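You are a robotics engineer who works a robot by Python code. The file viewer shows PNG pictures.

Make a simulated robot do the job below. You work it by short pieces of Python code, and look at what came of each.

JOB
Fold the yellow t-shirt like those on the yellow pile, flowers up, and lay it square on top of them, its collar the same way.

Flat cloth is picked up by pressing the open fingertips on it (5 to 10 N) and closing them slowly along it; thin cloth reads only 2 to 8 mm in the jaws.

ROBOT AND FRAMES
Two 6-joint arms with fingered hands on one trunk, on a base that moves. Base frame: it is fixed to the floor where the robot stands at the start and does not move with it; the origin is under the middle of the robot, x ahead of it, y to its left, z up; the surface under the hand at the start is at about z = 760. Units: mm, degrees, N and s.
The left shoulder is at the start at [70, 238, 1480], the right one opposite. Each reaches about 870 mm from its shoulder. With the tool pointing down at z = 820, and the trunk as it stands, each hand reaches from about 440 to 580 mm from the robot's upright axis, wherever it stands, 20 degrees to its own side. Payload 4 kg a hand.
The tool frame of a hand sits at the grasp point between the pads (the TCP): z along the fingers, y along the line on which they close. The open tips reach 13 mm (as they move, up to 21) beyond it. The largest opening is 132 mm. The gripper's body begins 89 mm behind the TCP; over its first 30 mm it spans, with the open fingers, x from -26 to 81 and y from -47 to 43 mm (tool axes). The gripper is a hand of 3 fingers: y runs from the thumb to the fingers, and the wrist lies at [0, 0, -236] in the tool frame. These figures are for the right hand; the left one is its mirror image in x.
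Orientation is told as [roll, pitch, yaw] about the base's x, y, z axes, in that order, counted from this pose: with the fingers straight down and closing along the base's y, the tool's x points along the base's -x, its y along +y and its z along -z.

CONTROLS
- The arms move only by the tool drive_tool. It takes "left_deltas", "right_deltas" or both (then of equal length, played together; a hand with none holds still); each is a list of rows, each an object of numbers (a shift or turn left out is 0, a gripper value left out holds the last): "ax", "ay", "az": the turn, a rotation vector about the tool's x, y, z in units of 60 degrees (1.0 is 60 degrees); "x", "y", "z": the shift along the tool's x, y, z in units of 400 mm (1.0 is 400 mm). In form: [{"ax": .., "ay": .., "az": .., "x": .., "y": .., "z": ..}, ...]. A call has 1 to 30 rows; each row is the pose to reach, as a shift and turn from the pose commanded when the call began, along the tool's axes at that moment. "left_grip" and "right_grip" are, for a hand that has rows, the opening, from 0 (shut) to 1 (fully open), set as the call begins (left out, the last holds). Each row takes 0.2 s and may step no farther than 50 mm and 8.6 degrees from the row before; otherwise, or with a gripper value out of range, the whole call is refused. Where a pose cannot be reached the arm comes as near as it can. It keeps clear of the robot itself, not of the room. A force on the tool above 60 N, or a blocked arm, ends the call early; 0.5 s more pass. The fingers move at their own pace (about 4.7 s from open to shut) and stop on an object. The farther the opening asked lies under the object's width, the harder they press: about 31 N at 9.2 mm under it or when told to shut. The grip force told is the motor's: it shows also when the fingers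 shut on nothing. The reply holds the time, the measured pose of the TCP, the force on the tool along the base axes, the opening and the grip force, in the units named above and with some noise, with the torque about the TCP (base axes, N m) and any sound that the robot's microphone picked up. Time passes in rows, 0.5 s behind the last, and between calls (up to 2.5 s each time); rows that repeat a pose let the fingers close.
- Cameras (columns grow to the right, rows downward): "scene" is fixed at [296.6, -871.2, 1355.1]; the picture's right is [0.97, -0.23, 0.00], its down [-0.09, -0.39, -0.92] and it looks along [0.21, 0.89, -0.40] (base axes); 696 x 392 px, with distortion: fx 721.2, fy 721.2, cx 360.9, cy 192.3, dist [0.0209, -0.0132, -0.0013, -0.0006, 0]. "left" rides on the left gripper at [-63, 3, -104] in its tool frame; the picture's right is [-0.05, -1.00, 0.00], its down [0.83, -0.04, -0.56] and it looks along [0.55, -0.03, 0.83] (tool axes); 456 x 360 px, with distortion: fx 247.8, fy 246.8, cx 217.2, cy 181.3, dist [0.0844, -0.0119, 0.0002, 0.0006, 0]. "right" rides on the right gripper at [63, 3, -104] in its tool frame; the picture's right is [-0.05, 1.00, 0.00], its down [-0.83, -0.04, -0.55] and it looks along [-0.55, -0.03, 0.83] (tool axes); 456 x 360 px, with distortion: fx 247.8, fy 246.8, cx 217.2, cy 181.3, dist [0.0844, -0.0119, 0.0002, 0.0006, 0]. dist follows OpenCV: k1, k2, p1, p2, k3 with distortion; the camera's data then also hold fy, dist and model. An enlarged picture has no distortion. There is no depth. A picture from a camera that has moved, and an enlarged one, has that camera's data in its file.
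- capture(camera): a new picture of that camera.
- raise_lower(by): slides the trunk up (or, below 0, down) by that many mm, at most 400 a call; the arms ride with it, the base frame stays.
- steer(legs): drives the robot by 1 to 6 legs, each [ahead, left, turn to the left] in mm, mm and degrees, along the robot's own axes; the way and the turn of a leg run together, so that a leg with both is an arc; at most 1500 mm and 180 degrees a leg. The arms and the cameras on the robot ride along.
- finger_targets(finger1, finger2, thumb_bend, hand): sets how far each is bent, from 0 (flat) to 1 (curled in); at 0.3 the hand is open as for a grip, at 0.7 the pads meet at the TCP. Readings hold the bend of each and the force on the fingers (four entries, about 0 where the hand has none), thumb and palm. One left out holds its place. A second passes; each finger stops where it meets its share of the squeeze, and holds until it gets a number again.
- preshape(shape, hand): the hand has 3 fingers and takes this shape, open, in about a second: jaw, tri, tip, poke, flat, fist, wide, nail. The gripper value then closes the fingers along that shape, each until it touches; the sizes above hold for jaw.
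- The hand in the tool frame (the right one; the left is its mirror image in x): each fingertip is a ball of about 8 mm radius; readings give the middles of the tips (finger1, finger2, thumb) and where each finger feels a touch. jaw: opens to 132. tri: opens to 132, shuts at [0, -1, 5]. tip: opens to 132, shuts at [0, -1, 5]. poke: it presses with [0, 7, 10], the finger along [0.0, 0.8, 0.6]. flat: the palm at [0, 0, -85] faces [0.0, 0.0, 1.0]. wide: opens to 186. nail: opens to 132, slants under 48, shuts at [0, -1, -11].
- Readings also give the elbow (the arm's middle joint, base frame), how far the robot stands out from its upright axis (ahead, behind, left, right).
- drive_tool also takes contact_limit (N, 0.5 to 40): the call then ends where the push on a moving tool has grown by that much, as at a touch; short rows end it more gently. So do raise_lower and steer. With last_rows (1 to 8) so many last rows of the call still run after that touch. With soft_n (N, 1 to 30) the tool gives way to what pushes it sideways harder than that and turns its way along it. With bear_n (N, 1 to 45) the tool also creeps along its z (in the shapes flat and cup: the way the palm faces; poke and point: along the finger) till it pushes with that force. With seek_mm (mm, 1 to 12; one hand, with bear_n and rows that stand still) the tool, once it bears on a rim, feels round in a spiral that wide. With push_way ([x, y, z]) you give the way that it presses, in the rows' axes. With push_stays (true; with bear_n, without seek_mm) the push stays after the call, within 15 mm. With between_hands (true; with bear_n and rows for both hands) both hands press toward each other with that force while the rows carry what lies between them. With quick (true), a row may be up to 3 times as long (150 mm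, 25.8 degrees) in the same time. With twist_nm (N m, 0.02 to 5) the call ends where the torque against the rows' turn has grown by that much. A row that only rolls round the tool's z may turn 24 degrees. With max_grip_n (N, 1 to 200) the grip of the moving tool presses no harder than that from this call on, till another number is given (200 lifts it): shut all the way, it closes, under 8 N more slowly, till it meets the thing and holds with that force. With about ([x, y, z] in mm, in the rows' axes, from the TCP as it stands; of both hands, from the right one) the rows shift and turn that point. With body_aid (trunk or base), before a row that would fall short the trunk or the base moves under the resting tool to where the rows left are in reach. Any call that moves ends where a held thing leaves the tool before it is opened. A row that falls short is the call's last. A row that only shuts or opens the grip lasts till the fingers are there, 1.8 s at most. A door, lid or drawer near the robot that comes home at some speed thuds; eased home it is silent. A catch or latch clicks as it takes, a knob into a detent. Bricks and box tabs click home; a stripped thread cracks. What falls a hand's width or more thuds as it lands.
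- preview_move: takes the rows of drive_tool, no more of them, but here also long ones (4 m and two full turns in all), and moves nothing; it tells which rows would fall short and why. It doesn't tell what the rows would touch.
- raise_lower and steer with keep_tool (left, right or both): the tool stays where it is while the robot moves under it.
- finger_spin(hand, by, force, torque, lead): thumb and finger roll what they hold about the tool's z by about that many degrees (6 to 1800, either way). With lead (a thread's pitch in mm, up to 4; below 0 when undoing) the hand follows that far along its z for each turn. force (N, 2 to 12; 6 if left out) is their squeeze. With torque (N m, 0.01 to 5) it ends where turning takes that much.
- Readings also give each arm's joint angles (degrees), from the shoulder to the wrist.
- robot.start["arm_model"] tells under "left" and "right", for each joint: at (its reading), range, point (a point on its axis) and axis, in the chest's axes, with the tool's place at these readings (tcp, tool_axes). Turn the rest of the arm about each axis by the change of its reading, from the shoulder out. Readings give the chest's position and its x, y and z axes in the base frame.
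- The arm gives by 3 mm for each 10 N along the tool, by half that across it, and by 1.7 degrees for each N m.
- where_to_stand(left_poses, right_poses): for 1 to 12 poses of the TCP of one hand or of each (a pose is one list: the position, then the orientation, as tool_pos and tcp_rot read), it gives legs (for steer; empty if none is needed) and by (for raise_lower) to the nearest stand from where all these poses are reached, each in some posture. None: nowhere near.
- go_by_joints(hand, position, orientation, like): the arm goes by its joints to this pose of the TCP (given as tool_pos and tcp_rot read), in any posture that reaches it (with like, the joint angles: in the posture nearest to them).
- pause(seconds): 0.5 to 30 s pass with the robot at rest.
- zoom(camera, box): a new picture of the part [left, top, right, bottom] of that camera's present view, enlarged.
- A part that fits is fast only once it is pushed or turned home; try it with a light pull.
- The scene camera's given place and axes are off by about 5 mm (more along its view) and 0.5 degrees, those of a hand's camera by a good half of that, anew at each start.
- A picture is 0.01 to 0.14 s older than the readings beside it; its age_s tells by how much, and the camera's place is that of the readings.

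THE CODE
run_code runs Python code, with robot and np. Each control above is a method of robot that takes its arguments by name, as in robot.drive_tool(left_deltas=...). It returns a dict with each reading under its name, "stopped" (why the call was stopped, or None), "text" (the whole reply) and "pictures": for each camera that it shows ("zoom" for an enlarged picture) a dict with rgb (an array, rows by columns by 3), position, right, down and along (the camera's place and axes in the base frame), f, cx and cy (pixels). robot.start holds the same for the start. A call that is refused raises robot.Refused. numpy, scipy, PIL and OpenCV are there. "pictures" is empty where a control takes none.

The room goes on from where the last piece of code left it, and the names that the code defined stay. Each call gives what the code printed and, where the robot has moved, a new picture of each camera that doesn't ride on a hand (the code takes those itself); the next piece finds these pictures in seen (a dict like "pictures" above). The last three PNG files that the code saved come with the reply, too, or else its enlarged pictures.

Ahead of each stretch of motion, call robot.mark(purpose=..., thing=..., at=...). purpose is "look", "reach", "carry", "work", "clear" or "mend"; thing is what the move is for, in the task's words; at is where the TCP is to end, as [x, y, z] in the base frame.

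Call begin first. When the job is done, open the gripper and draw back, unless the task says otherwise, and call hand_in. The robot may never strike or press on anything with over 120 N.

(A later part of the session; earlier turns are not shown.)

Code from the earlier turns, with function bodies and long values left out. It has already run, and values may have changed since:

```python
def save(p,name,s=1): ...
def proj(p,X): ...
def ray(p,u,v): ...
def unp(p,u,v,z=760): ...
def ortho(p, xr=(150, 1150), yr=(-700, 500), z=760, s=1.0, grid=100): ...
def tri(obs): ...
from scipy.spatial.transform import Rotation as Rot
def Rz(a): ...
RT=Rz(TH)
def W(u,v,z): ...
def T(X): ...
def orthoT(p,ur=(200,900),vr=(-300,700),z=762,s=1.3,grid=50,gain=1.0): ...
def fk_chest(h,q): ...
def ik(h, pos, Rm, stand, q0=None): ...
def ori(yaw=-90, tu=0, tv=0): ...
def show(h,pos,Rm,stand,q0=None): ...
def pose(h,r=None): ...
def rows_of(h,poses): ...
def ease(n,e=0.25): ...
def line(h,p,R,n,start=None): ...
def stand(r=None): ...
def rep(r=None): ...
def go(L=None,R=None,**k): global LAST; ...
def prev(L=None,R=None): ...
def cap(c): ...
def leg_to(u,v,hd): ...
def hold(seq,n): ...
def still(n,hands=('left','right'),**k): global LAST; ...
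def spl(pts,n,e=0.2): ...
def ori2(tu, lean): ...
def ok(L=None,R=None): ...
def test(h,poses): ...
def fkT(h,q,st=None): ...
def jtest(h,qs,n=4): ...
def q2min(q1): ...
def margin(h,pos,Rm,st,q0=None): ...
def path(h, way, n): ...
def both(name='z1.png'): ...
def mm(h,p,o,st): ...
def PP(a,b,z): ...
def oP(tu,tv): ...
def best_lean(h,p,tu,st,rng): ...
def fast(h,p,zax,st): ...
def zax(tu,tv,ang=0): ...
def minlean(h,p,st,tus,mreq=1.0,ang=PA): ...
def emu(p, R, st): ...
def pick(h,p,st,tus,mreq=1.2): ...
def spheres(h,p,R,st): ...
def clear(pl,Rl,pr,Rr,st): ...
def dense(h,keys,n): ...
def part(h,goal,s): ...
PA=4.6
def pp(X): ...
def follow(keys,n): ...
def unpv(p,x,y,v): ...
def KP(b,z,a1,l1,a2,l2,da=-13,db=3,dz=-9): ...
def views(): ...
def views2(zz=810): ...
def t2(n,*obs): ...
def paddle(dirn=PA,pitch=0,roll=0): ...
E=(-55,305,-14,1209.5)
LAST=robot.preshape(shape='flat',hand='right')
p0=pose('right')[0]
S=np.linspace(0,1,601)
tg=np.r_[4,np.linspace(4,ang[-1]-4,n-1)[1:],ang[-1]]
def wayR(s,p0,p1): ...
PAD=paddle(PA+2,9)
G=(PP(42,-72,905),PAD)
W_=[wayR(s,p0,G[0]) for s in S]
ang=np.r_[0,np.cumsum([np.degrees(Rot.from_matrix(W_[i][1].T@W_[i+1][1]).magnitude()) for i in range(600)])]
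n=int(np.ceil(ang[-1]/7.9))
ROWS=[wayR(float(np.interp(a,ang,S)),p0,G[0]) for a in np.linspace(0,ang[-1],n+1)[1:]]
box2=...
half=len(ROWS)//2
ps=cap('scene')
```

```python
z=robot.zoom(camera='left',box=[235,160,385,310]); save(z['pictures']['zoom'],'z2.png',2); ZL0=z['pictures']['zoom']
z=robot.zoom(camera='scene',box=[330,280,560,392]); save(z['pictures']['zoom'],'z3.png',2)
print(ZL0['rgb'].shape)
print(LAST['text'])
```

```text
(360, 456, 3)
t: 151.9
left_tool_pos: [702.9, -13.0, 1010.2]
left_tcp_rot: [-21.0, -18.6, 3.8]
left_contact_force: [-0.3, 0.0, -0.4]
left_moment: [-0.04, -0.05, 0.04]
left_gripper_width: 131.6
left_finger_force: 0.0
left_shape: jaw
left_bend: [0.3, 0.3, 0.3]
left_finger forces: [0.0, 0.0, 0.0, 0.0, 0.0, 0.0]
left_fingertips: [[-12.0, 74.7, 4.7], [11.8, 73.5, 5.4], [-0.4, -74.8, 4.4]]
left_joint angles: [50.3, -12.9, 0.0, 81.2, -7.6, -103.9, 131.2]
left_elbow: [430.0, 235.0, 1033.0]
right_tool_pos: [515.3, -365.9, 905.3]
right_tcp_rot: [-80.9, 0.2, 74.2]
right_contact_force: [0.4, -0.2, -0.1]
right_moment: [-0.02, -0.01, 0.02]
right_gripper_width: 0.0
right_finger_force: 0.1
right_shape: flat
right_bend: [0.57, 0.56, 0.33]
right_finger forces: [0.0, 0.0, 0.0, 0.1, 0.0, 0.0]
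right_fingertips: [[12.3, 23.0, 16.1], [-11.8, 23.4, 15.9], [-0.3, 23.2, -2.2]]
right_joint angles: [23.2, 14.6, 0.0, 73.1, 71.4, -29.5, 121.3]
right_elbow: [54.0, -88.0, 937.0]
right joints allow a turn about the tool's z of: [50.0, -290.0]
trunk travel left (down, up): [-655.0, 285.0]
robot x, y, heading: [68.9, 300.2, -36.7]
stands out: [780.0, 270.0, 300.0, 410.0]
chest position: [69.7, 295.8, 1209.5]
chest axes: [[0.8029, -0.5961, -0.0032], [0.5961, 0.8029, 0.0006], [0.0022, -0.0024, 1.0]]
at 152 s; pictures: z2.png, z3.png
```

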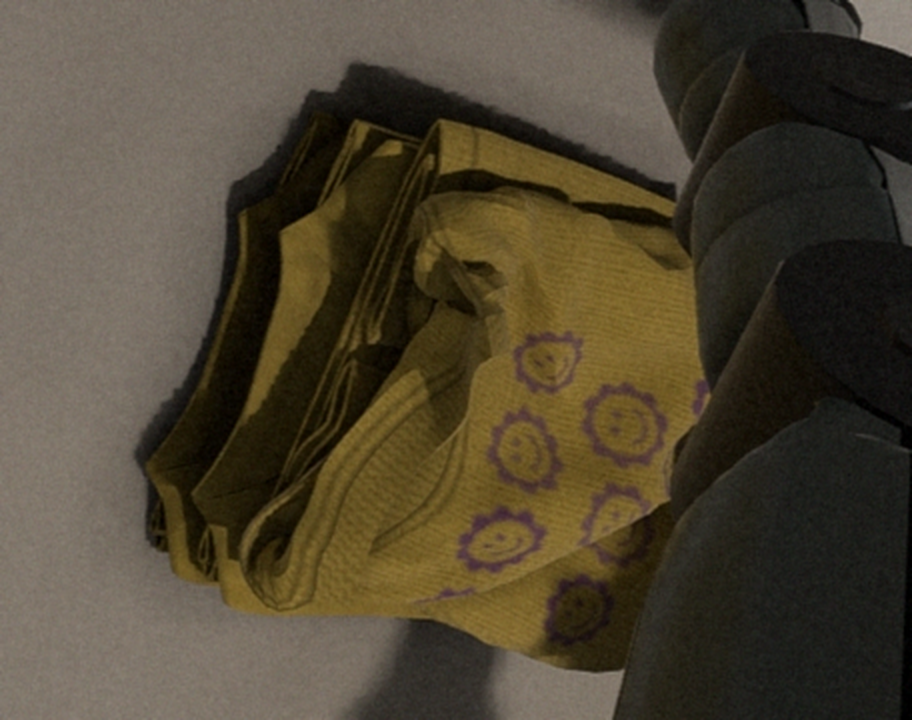

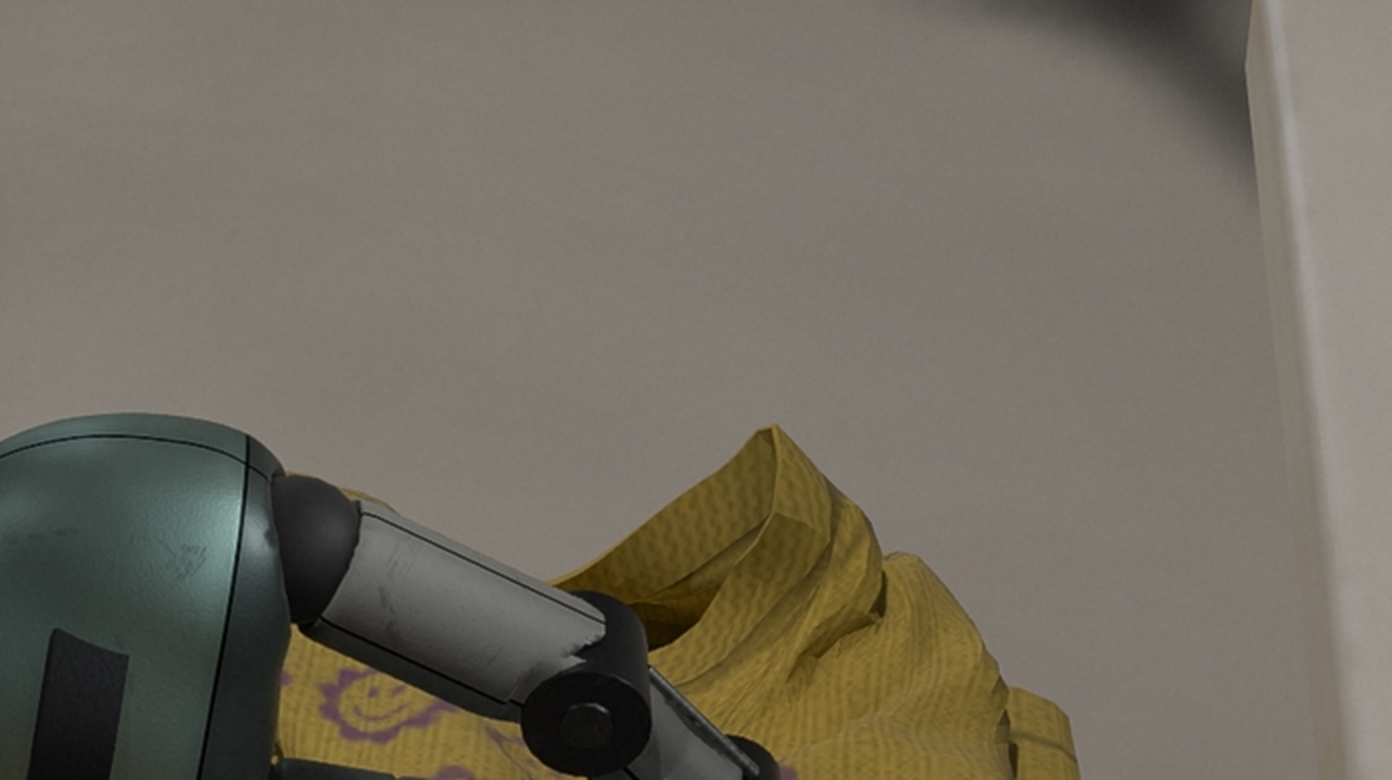

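```python
tgt=PP(42,-72,842)
robot.mark(purpose='work',thing='yellow t-shirt',at=W(*tgt).tolist())
seq=line('right',tgt,PAD,12)
if ok(R=seq):
    go(R=seq,contact_limit=7)
    print(LAST['right_finger forces'],LAST['right_moment'])
both()
z=robot.zoom(camera='left',box=[235,160,385,310]); save(z['pictures']['zoom'],'z2.png',2)
```

```text
preview ok
t 155.4 stopped None stand [ -51.2  303.7  -14.2 1209.5]
  l [ 654.1  257.3 1010.3] z-axis [ 0.43 -0.19 -0.88] y-axis [-0.31  0.89 -0.34] F [-0.1 -0.  -0.1] w 131.6 g 0.0 q [50, -13, 0, 81, -8, -104, 131]
  r [ 616.3 -140.6  842.9] z-axis [ 0.98  0.11 -0.15] y-axis [-0.15 -0.02 -0.99] F [-0.2  0.2  4.4] w 0.0 g 0.1 q [24, 13, 0, 60, 92, -27, 96]
[0.0, 0.0, 0.0, 0.0, 0.1, 0.1] [0.06, 0.21, 0.0]
at 155 s; pictures: scene, z1.png, z2.png
```

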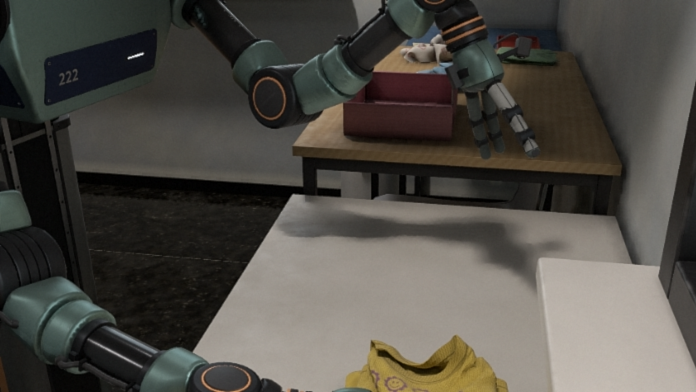

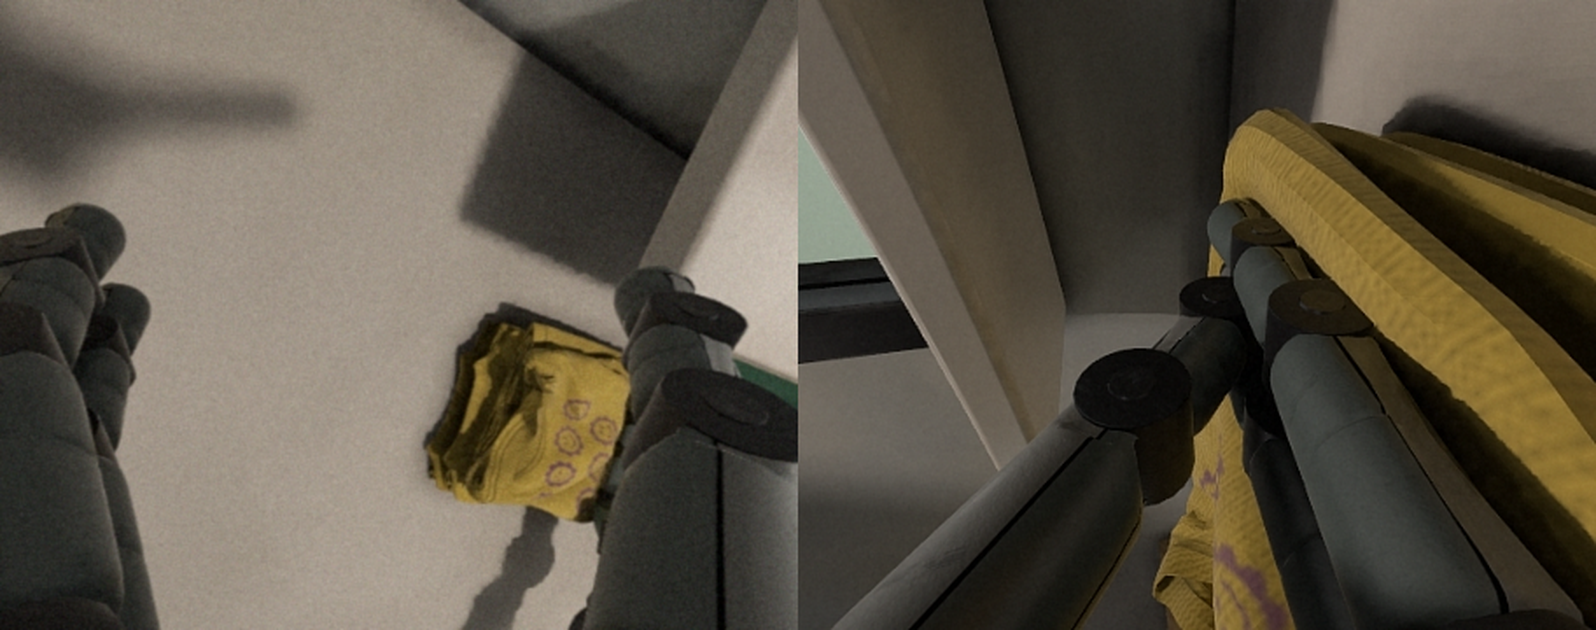

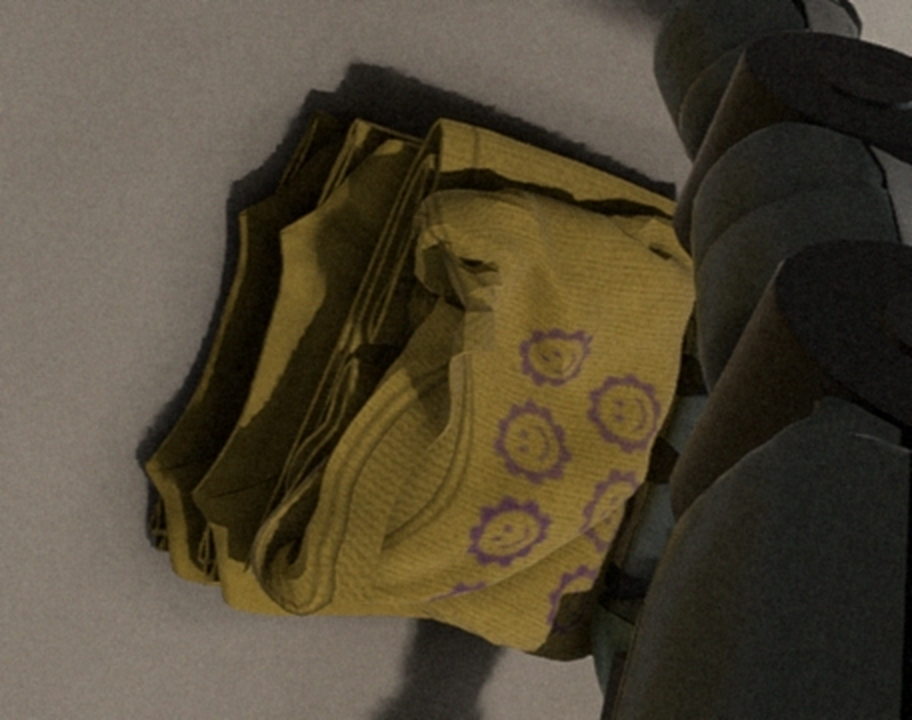

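```python
rep()
ps=cap('scene')
z=robot.zoom(camera='scene',box=[320,280,550,392]); save(z['pictures']['zoom'],'z3.png',2)
both()
```

```text
t 155.4 stopped None stand [ -51.2  303.7  -14.2 1209.5]
  l [ 654.1  257.3 1010.3] z-axis [ 0.43 -0.19 -0.88] y-axis [-0.31  0.89 -0.34] F [-0.1 -0.  -0.1] w 131.6 g 0.0 q [50, -13, 0, 81, -8, -104, 131]
  r [ 616.3 -140.6  842.9] z-axis [ 0.98  0.11 -0.15] y-axis [-0.15 -0.02 -0.99] F [-0.2  0.2  4.4] w 0.0 g 0.1 q [24, 13, 0, 60, 92, -27, 96]
at 155 s; pictures: z3.png, z1.png
```

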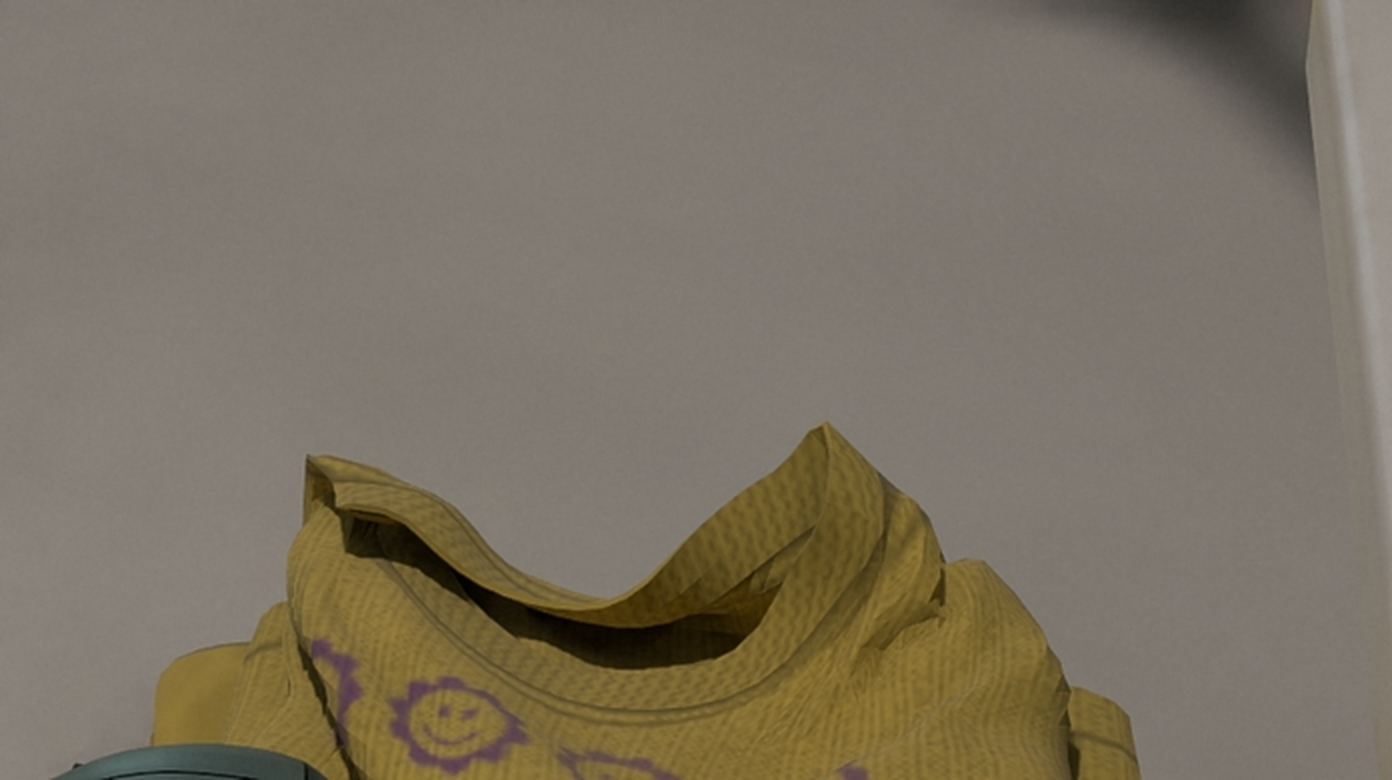

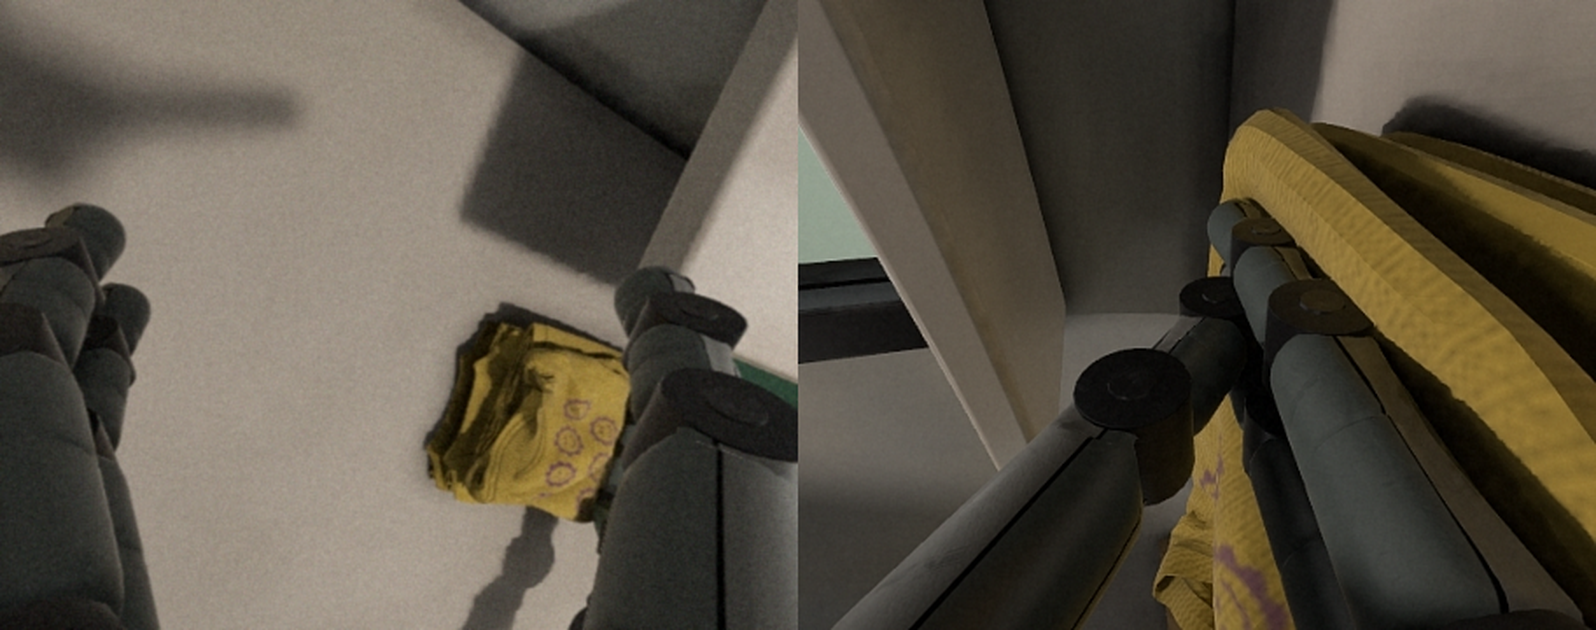

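```python
tgt=PP(42,-15,841)
robot.mark(purpose='work',thing='yellow t-shirt',at=W(*tgt).tolist())
seq=path('right',[(PP(42,-70,868),PAD),(PP(42,-58,882),PAD),(PP(42,-30,882),PAD),(PP(42,-17,868),PAD),(tgt,PAD)],16)
if ok(R=seq):
    go(R=seq,contact_limit=10)
    print(LAST['right_finger forces'],LAST['right_moment'])
both()
z=robot.zoom(camera='left',box=[235,160,385,310]); save(z['pictures']['zoom'],'z2.png',2)
z=robot.zoom(camera='scene',box=[320,280,550,392]); save(z['pictures']['zoom'],'z3.png',2)
```

```text
preview ok
t 160.9 stopped None stand [ -51.2  303.7  -14.2 1209.6]
  l [ 653.7  257.7 1010.6] z-axis [ 0.43 -0.19 -0.88] y-axis [-0.31  0.89 -0.34] F [-0.   0.1 -0.1] w 131.6 g 0.1 q [50, -13, 0, 81, -8, -104, 131]
  r [611.7 -83.  844. ] z-axis [ 0.98  0.11 -0.15] y-axis [-0.15 -0.01 -0.99] F [-0.5 -0.1  7.8] w 0.0 g 0.1 q [19, 7, 0, 69, 79, -24, 106]
[0.0, 0.0, 0.0, 0.0, 0.0, 0.0] [0.05, 0.19, 0.01]
at 161 s; pictures: scene, z1.png, z2.png, z3.png
```

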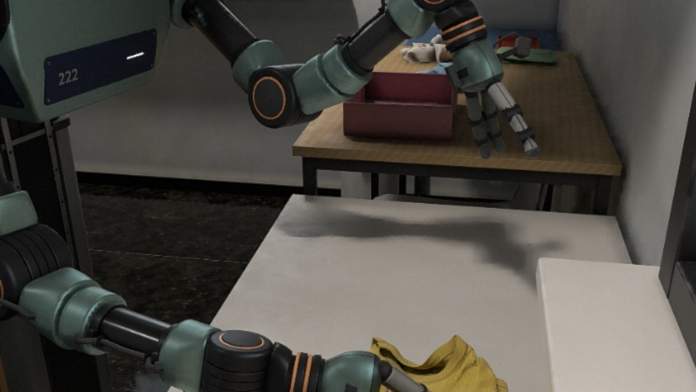

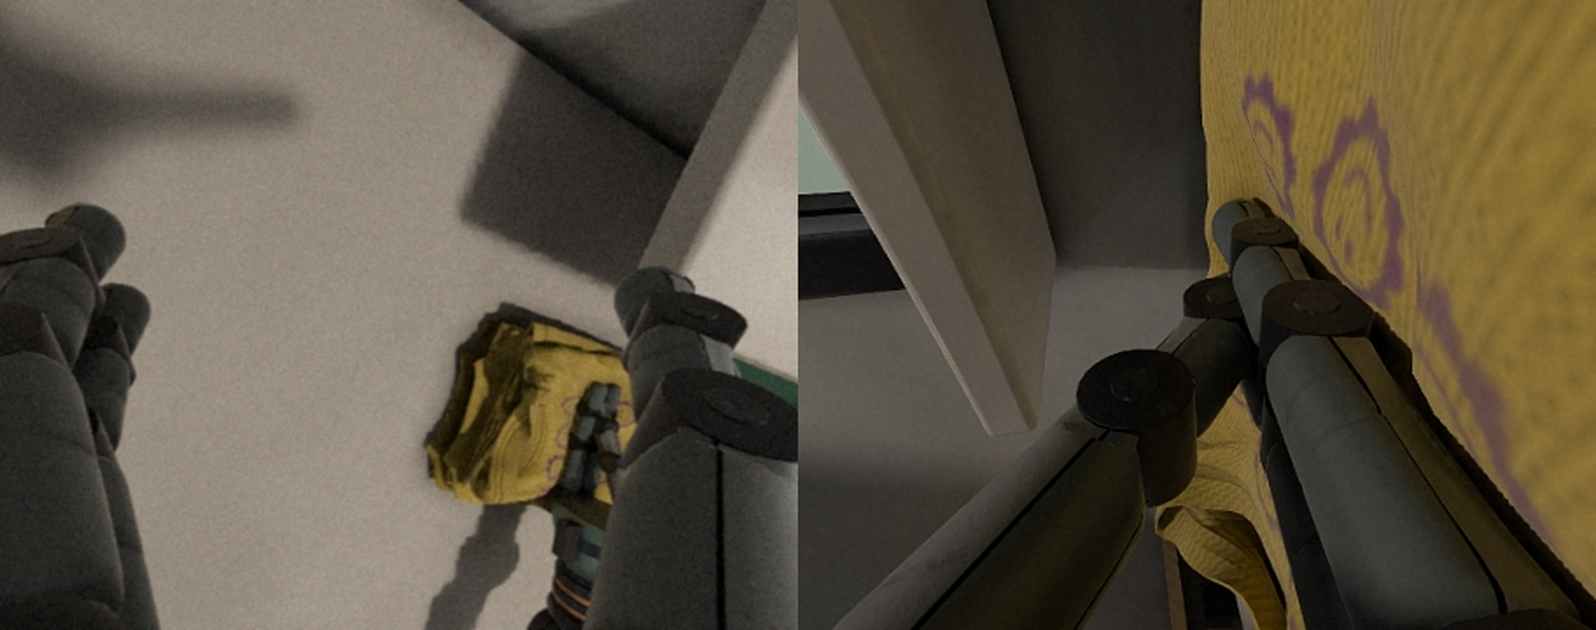

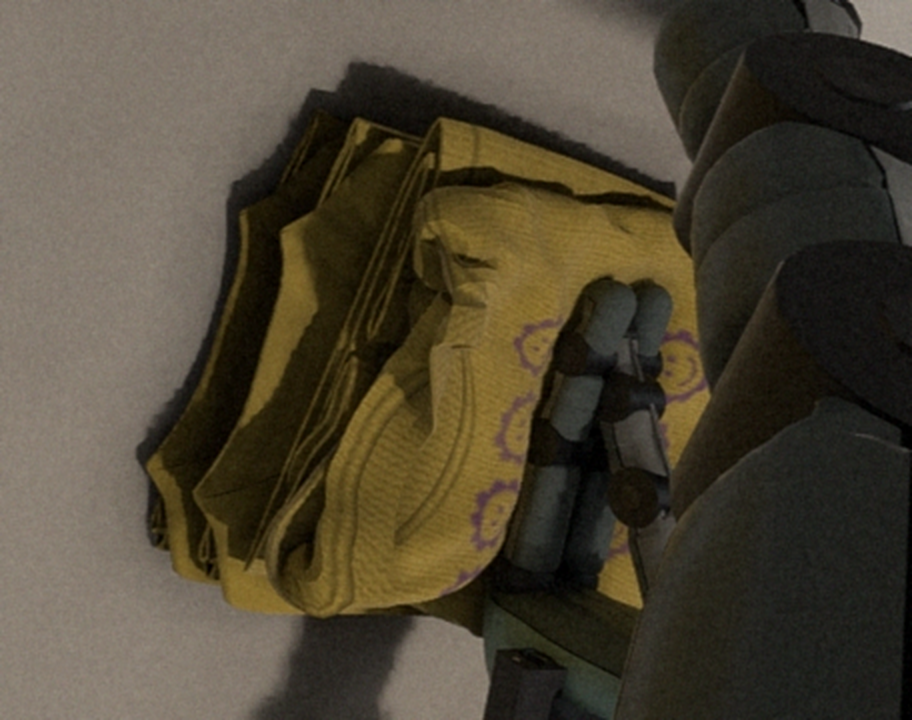

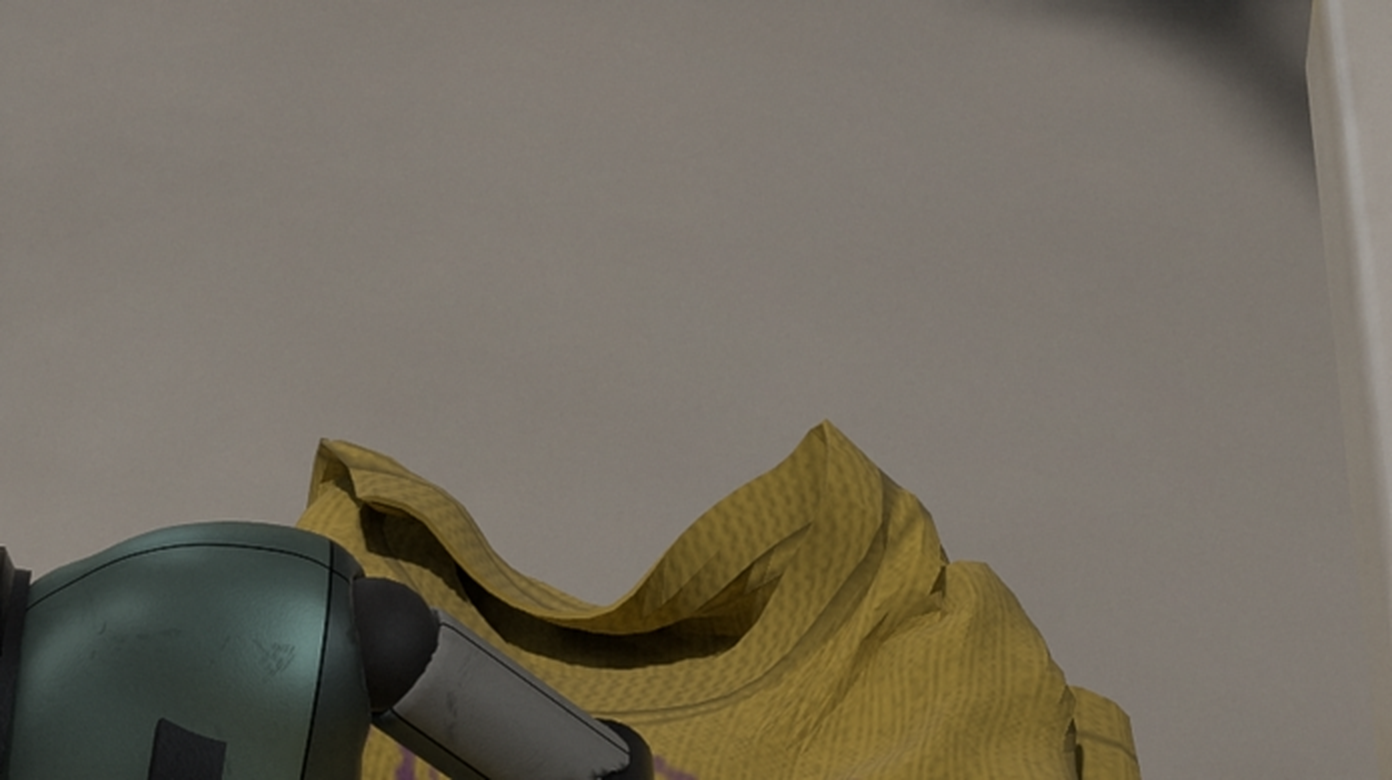

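```python
ZL=robot.zoom(camera='left',box=[265,190,345,300])['pictures']['zoom']; save(ZL,'z2.png',3)
ZS=robot.zoom(camera='scene',box=[350,310,510,392])['pictures']['zoom']; save(ZS,'z3.png',2)
print(ZL['rgb'].shape,ZS['rgb'].shape)
```

```text
(360, 456, 3) (390, 696, 3)
at 161 s; pictures: z2.png, z3.png
```

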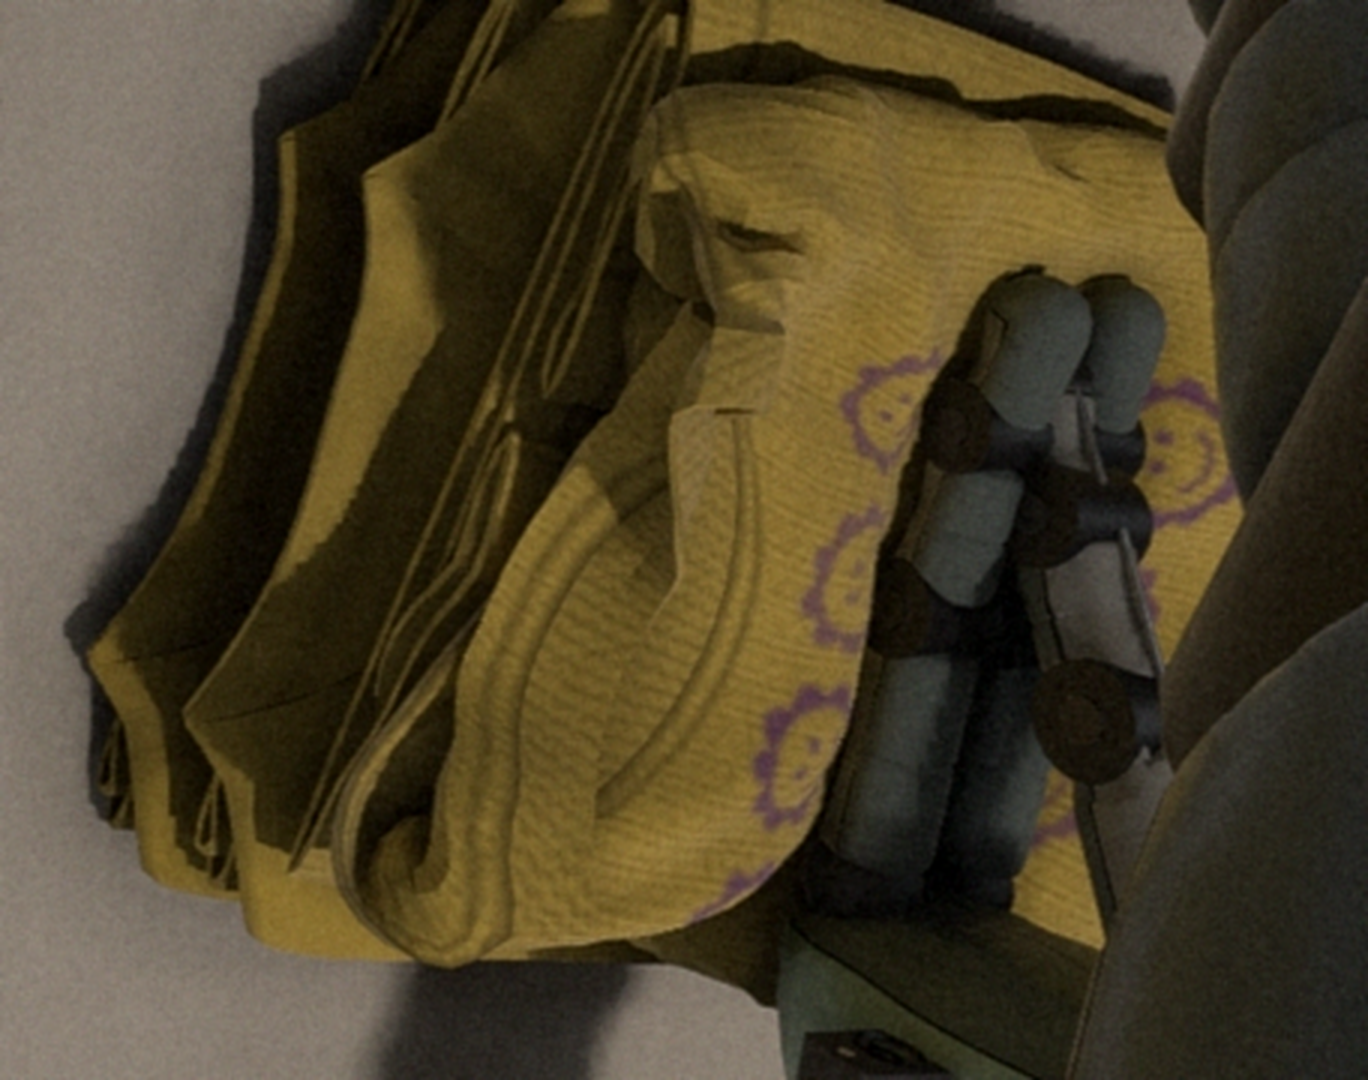

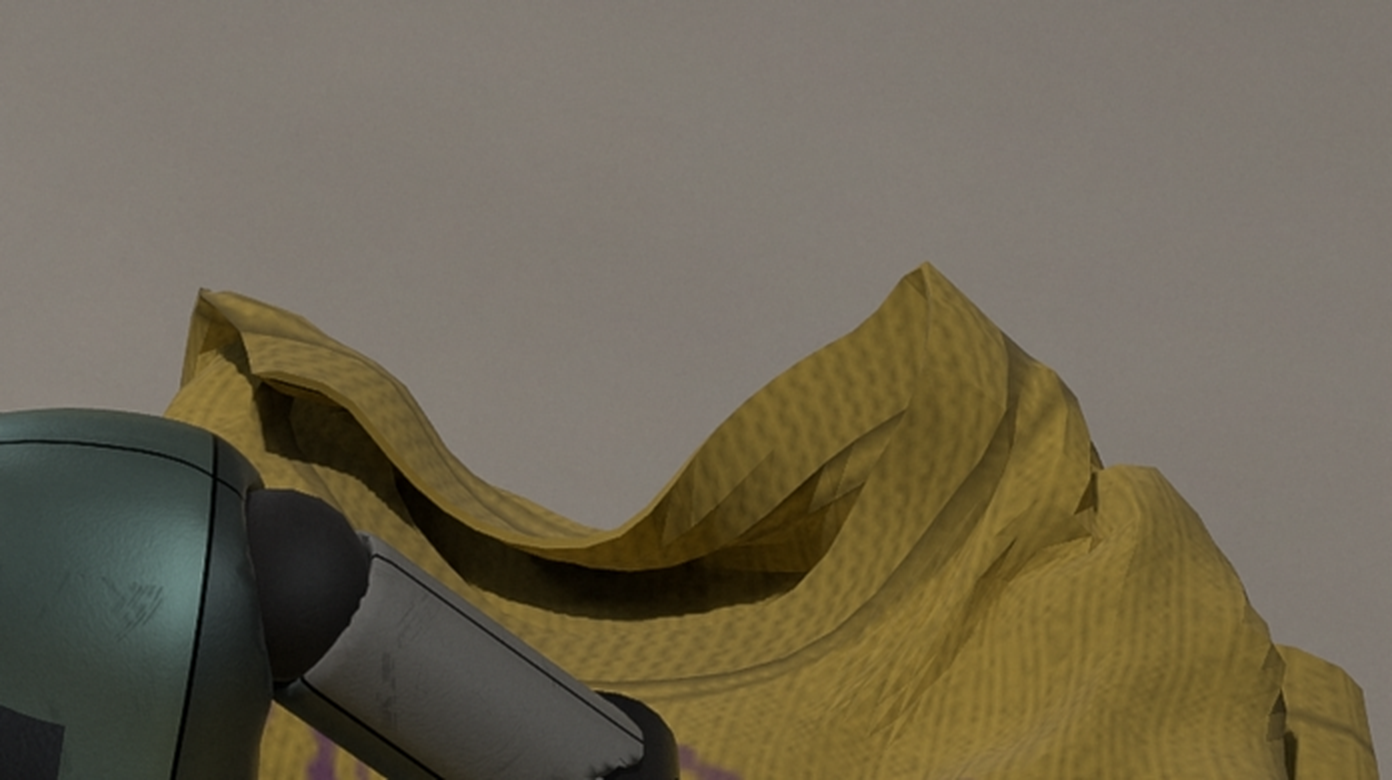

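```python
t2('far tip',(ZS,926/2,263/2),(ZL,677/3,412/3))
t2('near tip',(ZS,203/2,290/2),(ZL,455/3,965/3))
t2('band mid',(ZS,600/2,545/2),(ZL,635/3,690/3))
t2('band near',(ZS,255/2,378/2),(ZL,600/3,900/3))
t2('far shoulder',(ZS,1155/2,468/2),(ZL,660/3,105/3))
t2('hem far corner',(ZS,1355/2,680/2),(ZL,700/3,-100/3))
# epipolar curves for checking
def epi(pa,x,y,pb,s,zs=(820,830,840,850,860,870)):
    return [(z,pp(T(unp(pa,x,y,z))).round().tolist()[:2],(proj(pb,unp(pa,x,y,z))*s).round().tolist()) for z in zs]
for n,(x,y) in dict(mid=(600,545),e1=(450,510),e2=(350,415),e3=(255,378),e4=(700,450),e5=(800,365),front=(600,618)).items():
    print(n,epi(ZS,x/2,y/2,ZL,3))
st=stand()
for b in (40,70,110):
  for tu,tv in ((0,0),(20,-20),(30,-30),(35,-40),(20,-45),(0,-45),(45,-30),(30,-55)):
    R=ori(0,tu,tv); print(b,tu,tv,[round(fast('left',PP(a,b,825),R[:,2],st)[0],1) for a in (-45,0,45)],end=' | ')
  print()
```

```text
far tip [601.  29. 859.] pile [ 41.  98. 859.] [[-3.0, -0.9], [0.7, -1.9]]
near tip [505.  17. 851.] pile [-56.  94. 851.] [[0.5, 0.2], [-0.1, 0.3]]
band mid [556.  -9. 837.] pile [ -8.  64. 837.] [[-22.8, -9.2], [4.0, -12.9]]
band near [517.  -5. 852.] pile [-46.  71. 852.] [[8.5, 4.2], [-1.2, 5.4]]
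far shoulder [637.  27. 830.] pile [ 76.  93. 830.] [[9.3, 1.3], [-2.2, 4.8]]
hem far corner [667.  15. 808.] pile [106.  79. 808.] [[16.5, 1.2], [-4.0, 7.9]]
mid [(820, [-1.0, 84.0], [502.0, 552.0]), (830, [-1.0, 70.0], [602.0, 591.0]), (840, [-1.0, 57.0], [703.0, 630.0]), (850, [-2.0, 44.0], [807.0, 669.0]), (860, [-2.0, 31.0], [912.0, 710.0]), (870, [-2.0, 18.0], [1019.0, 751.0])]
e1 [(820, [-22.0, 90.0], [433.0, 663.0]), (830, [-22.0, 76.0], [534.0, 700.0]), (840, [-21.0, 63.0], [636.0, 738.0]), (850, [-21.0, 50.0], [740.0, 777.0]), (860, [-21.0, 37.0], [845.0, 816.0]), (870, [-21.0, 23.0], [953.0, 856.0])]
e2 [(820, [-37.0, 110.0], [305.0, 735.0]), (830, [-36.0, 96.0], [408.0, 772.0]), (840, [-36.0, 83.0], [513.0, 810.0]), (850, [-35.0, 69.0], [620.0, 848.0]), (860, [-35.0, 55.0], [728.0, 887.0]), (870, [-34.0, 42.0], [839.0, 927.0])]
e3 [(820, [-50.0, 118.0], [240.0, 809.0]), (830, [-50.0, 104.0], [344.0, 846.0]), (840, [-49.0, 90.0], [450.0, 883.0]), (850, [-48.0, 76.0], [558.0, 920.0]), (860, [-47.0, 62.0], [668.0, 959.0]), (870, [-47.0, 49.0], [779.0, 998.0])]
e4 [(820, [13.0, 106.0], [420.0, 460.0]), (830, [12.0, 92.0], [523.0, 500.0]), (840, [12.0, 79.0], [628.0, 541.0]), (850, [11.0, 65.0], [735.0, 583.0]), (860, [11.0, 52.0], [844.0, 625.0]), (870, [10.0, 38.0], [955.0, 668.0])]
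e5 [(820, [27.0, 127.0], [342.0, 360.0]), (830, [26.0, 113.0], [449.0, 403.0]), (840, [25.0, 99.0], [557.0, 446.0]), (850, [25.0, 85.0], [668.0, 489.0]), (860, [24.0, 71.0], [780.0, 534.0]), (870, [23.0, 57.0], [895.0, 579.0])]
front [(820, [-1.0, 68.0], [576.0, 561.0]), (830, [-1.0, 55.0], [673.0, 599.0]), (840, [-1.0, 42.0], [773.0, 637.0]), (850, [-2.0, 29.0], [874.0, 676.0]), (860, [-2.0, 16.0], [977.0, 715.0]), (870, [-2.0, 4.0], [1082.0, 756.0])]
40 0 0 [np.float64(-21.8), np.float64(-28.3), np.float64(-35.2)] | 40 20 -20 [np.float64(-21.0), np.float64(-14.0), np.float64(-12.1)] | 40 30 -30 [np.float64(-30.3), np.float64(-20.4), np.float64(-11.3)] | 40 35 -40 [np.float64(-32.5), np.float64(-23.8), np.float64(-14.2)] | 40 20 -45 [np.float64(-23.5), np.float64(-14.5), np.float64(-5.0)] | 40 0 -45 [np.float64(-8.0), np.float64(-5.3), np.float64(-13.3)] | 40 45 -30 [np.float64(-36.0), np.float64(-27.0), np.float64(-15.7)] | 40 30 -55 [np.float64(-27.4), np.float64(-19.6), np.float64(-10.7)] | 
70 0 0 [np.float64(-17.7), np.float64(-22.5), np.float64(-29.6)] | 70 20 -20 [np.float64(-24.5), np.float64(-15.0), np.float64(-9.1)] | 70 30 -30 [np.float64(-32.1), np.float64(-23.0), np.float64(-13.5)] | 70 35 -40 [np.float64(-33.9), np.float64(-25.2), np.float64(-16.5)] | 70 20 -45 [np.float64(-23.8), np.float64(-15.5), np.float64(-6.9)] | 70 0 -45 [np.float64(-9.1), np.float64(-0.6), np.float64(-8.9)] | 70 45 -30 [np.float64(-38.7), np.float64(-29.8), np.float64(-20.7)] | 70 30 -55 [np.float64(-27.6), np.float64(-19.7), np.float64(-11.9)] | 
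110 0 0 [np.float64(-13.4), np.float64(-15.0), np.float64(-22.4)] | 110 20 -20 [np.float64(-27.4), np.float64(-17.7), np.float64(-9.0)] | 110 30 -30 [np.float64(-33.5), np.float64(-24.3), np.float64(-15.5)] | 110 35 -40 [np.float64(-33.4), np.float64(-25.4), np.float64(-17.5)] | 110 20 -45 [np.float64(-23.2), np.float64(-15.3), np.float64(-7.4)] | 110 0 -45 [np.float64(-9.3), np.float64(-1.5), np.float64(-3.3)] | 110 45 -30 [np.float64(-39.3), np.float64(-31.5), np.float64(-23.1)] | 110 30 -55 [np.float64(-25.6), np.float64(-18.8), np.float64(-11.7)] |
at 161 s; pictures: none, as the robot has not moved
```

```python
tgt=PP(42,66,859)
robot.mark(purpose='work',thing='yellow t-shirt',at=W(*tgt).tolist())
seq=path('right',[(PP(42,-14,864),PAD),(PP(42,-5,875),PAD),(PP(42,12,873),PAD),(PP(42,28,861),PAD),(PP(42,45,859),PAD),(tgt,PAD)],18)
print(test('right',[(PP(42,66,859),PAD),(PP(42,90,852),PAD),(PP(42,90,842),PAD),(PP(42,90,900),PAD)]))
if ok(R=seq):
    go(R=seq)
both()
ZL=robot.zoom(camera='left',box=[235,160,385,310])['pictures']['zoom']; save(ZL,'z2.png',2)
ZS=robot.zoom(camera='scene',box=[320,280,550,392])['pictures']['zoom']; save(ZS,'z3.png',2)
```

```text
ok
preview ok
t 165.1 stopped None stand [ -51.2  303.7  -14.2 1209.5]
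  l [ 654.4  257.3 1010.1] z-axis [ 0.43 -0.19 -0.88] y-axis [-0.31  0.89 -0.34] F [-0.1 -0.3 -0.1] w 131.6 g 0.1 q [50, -13, 0, 81, -8, -104, 131]
  r [604.9  -2.6 855.5] z-axis [ 0.98  0.11 -0.16] y-axis [-0.16 -0.02 -0.99] F [ 0.3 -0.6  0.4] w 0.0 g 0.0 q [14, -3, 0, 80, 56, -24, 120]
at 166 s; pictures: scene, z1.png, z2.png, z3.png
```

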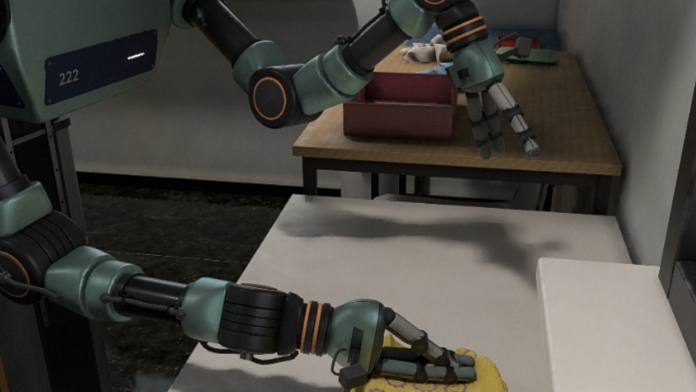

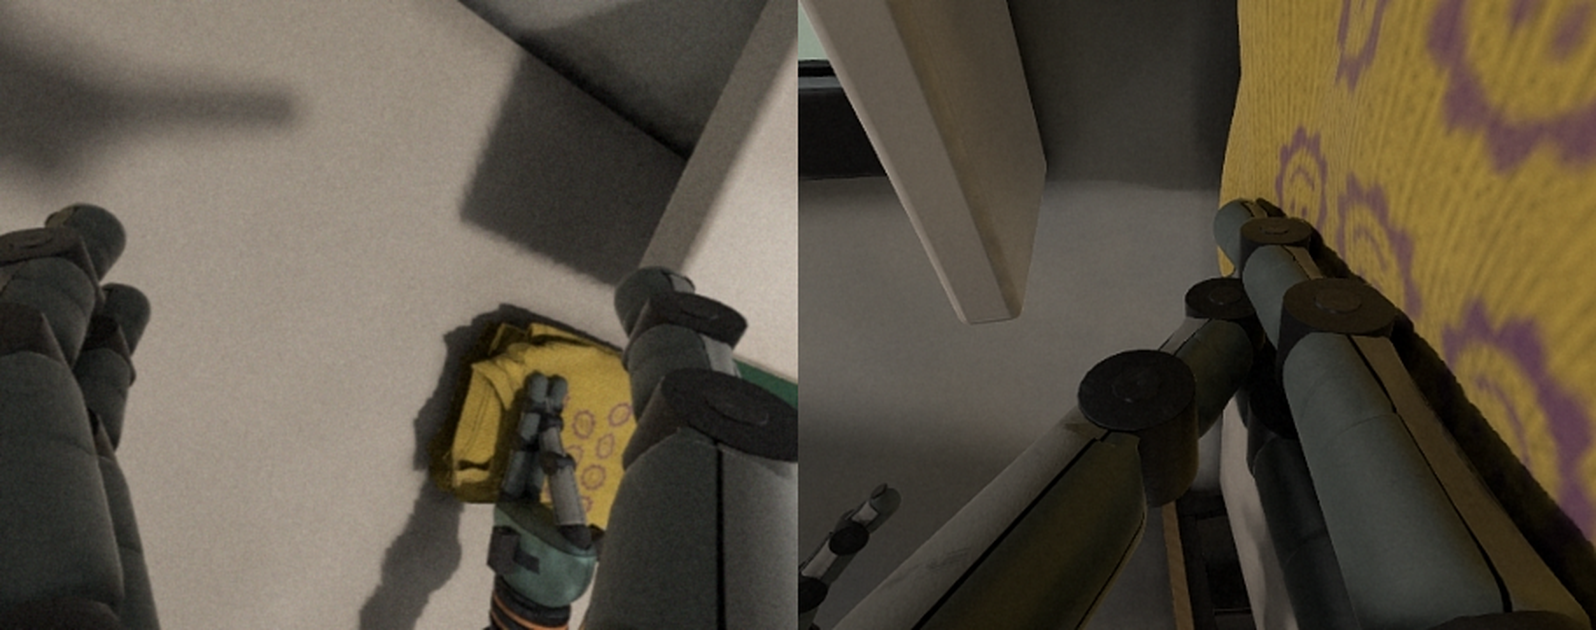

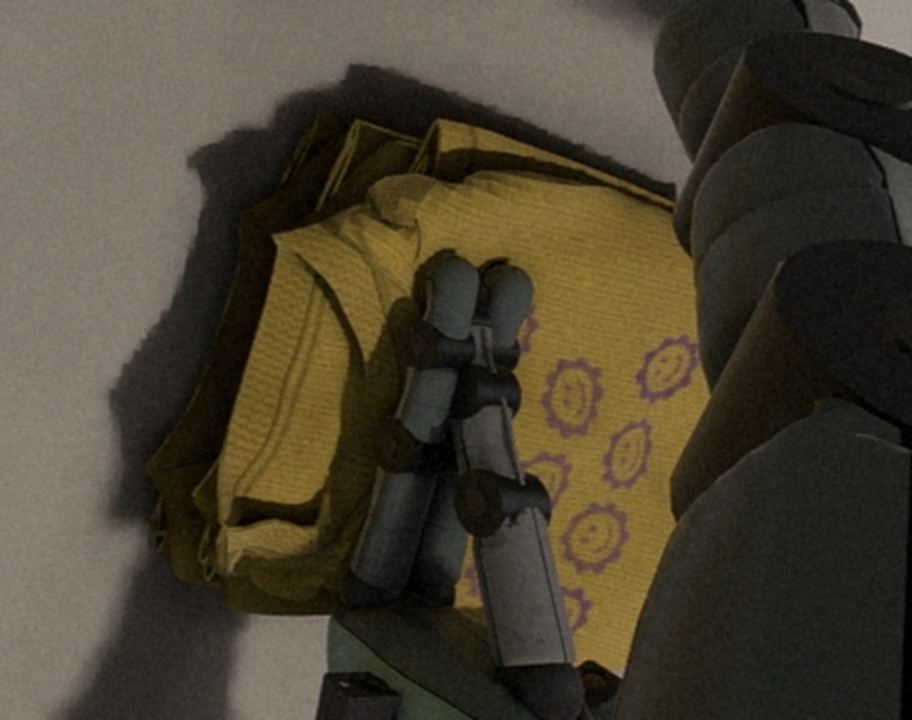

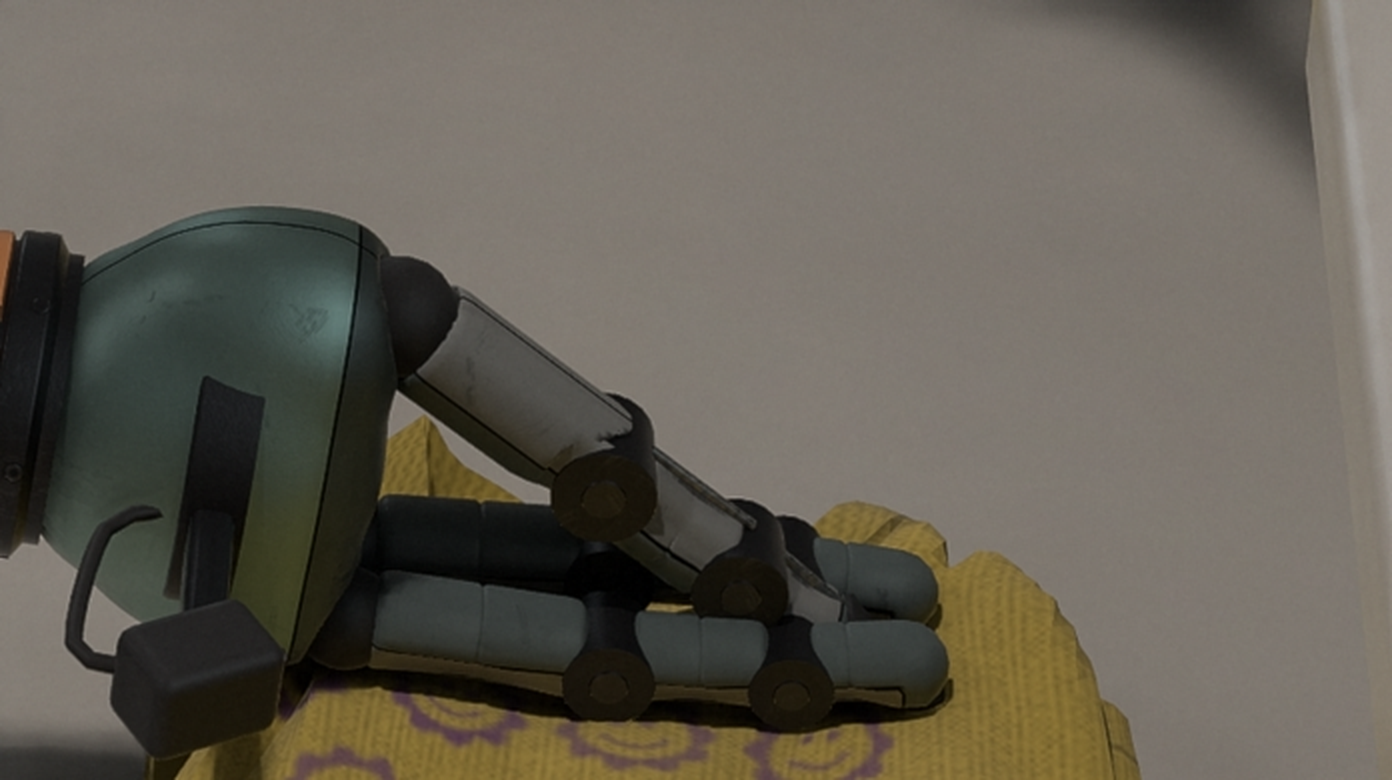

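```python
t2('near tip',(ZS,426/2,418/2),(ZL,222/2,535/2))
for n,(x,y) in dict(fartip=(275,237),neartip=(222,535),mid=(245,390),farsh=(372,188)).items():
    print(n,[(z,pp(T(unp(ZL,x/2,y/2,z))).round().tolist()[:2]) for z in (800,810,820,830,840)])
# pile's own collar tips (earlier picture) at z~788
for n,(x,y) in dict(p_fartip=(282,232),p_neartip=(195,493),p_mid=(268,380),low_far=(240,213),low_near=(147,466)).items():
    print(n,[(z,pp(T(unp(ZL0,x/2,y/2,z))).round().tolist()[:2]) for z in (770,780,790)])
print('shadows',[pp(T(unp(ZL,x/2,y/2,760))).round().tolist() for x,y in ((188,160),(110,400),(110,520))], [pp(T(unp(ZL0,x/2,y/2,760))).round().tolist() for x,y in ((232,185),(137,445))])
Z2=robot.zoom(camera='left',box=[235,175,315,290])['pictures']['zoom']; save(Z2,'z2.png',3)
```

```text
near tip [520.  54. 833.] pile [-39. 129. 833.] [[-3.0, -1.6], [0.7, -2.2]]
fartip [(800, [50.0, 121.0]), (810, [52.0, 128.0]), (820, [55.0, 136.0]), (830, [57.0, 144.0]), (840, [59.0, 151.0])]
neartip [(800, [-59.0, 101.0]), (810, [-54.0, 109.0]), (820, [-48.0, 118.0]), (830, [-42.0, 126.0]), (840, [-36.0, 134.0])]
mid [(800, [-5.0, 112.0]), (810, [-1.0, 120.0]), (820, [3.0, 128.0]), (830, [7.0, 136.0]), (840, [11.0, 144.0])]
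farsh [(800, [73.0, 89.0]), (810, [75.0, 97.0]), (820, [77.0, 106.0]), (830, [78.0, 115.0]), (840, [80.0, 123.0])]
p_fartip [(770, [45.0, 95.0]), (780, [48.0, 103.0]), (790, [50.0, 110.0])]
p_neartip [(770, [-60.0, 94.0]), (780, [-55.0, 102.0]), (790, [-50.0, 110.0])]
p_mid [(770, [-12.0, 79.0]), (780, [-8.0, 87.0]), (790, [-4.0, 96.0])]
low_far [(770, [49.0, 115.0]), (780, [51.0, 122.0]), (790, [53.0, 129.0])]
low_near [(770, [-51.0, 119.0]), (780, [-46.0, 126.0]), (790, [-41.0, 133.0])]
shadows [[62.0, 137.0, 760.0], [-32.0, 137.0, 760.0], [-79.0, 120.0, 760.0]] [[56.0, 115.0, 760.0], [-48.0, 119.0, 760.0]]
at 169 s; pictures: z2.png
```

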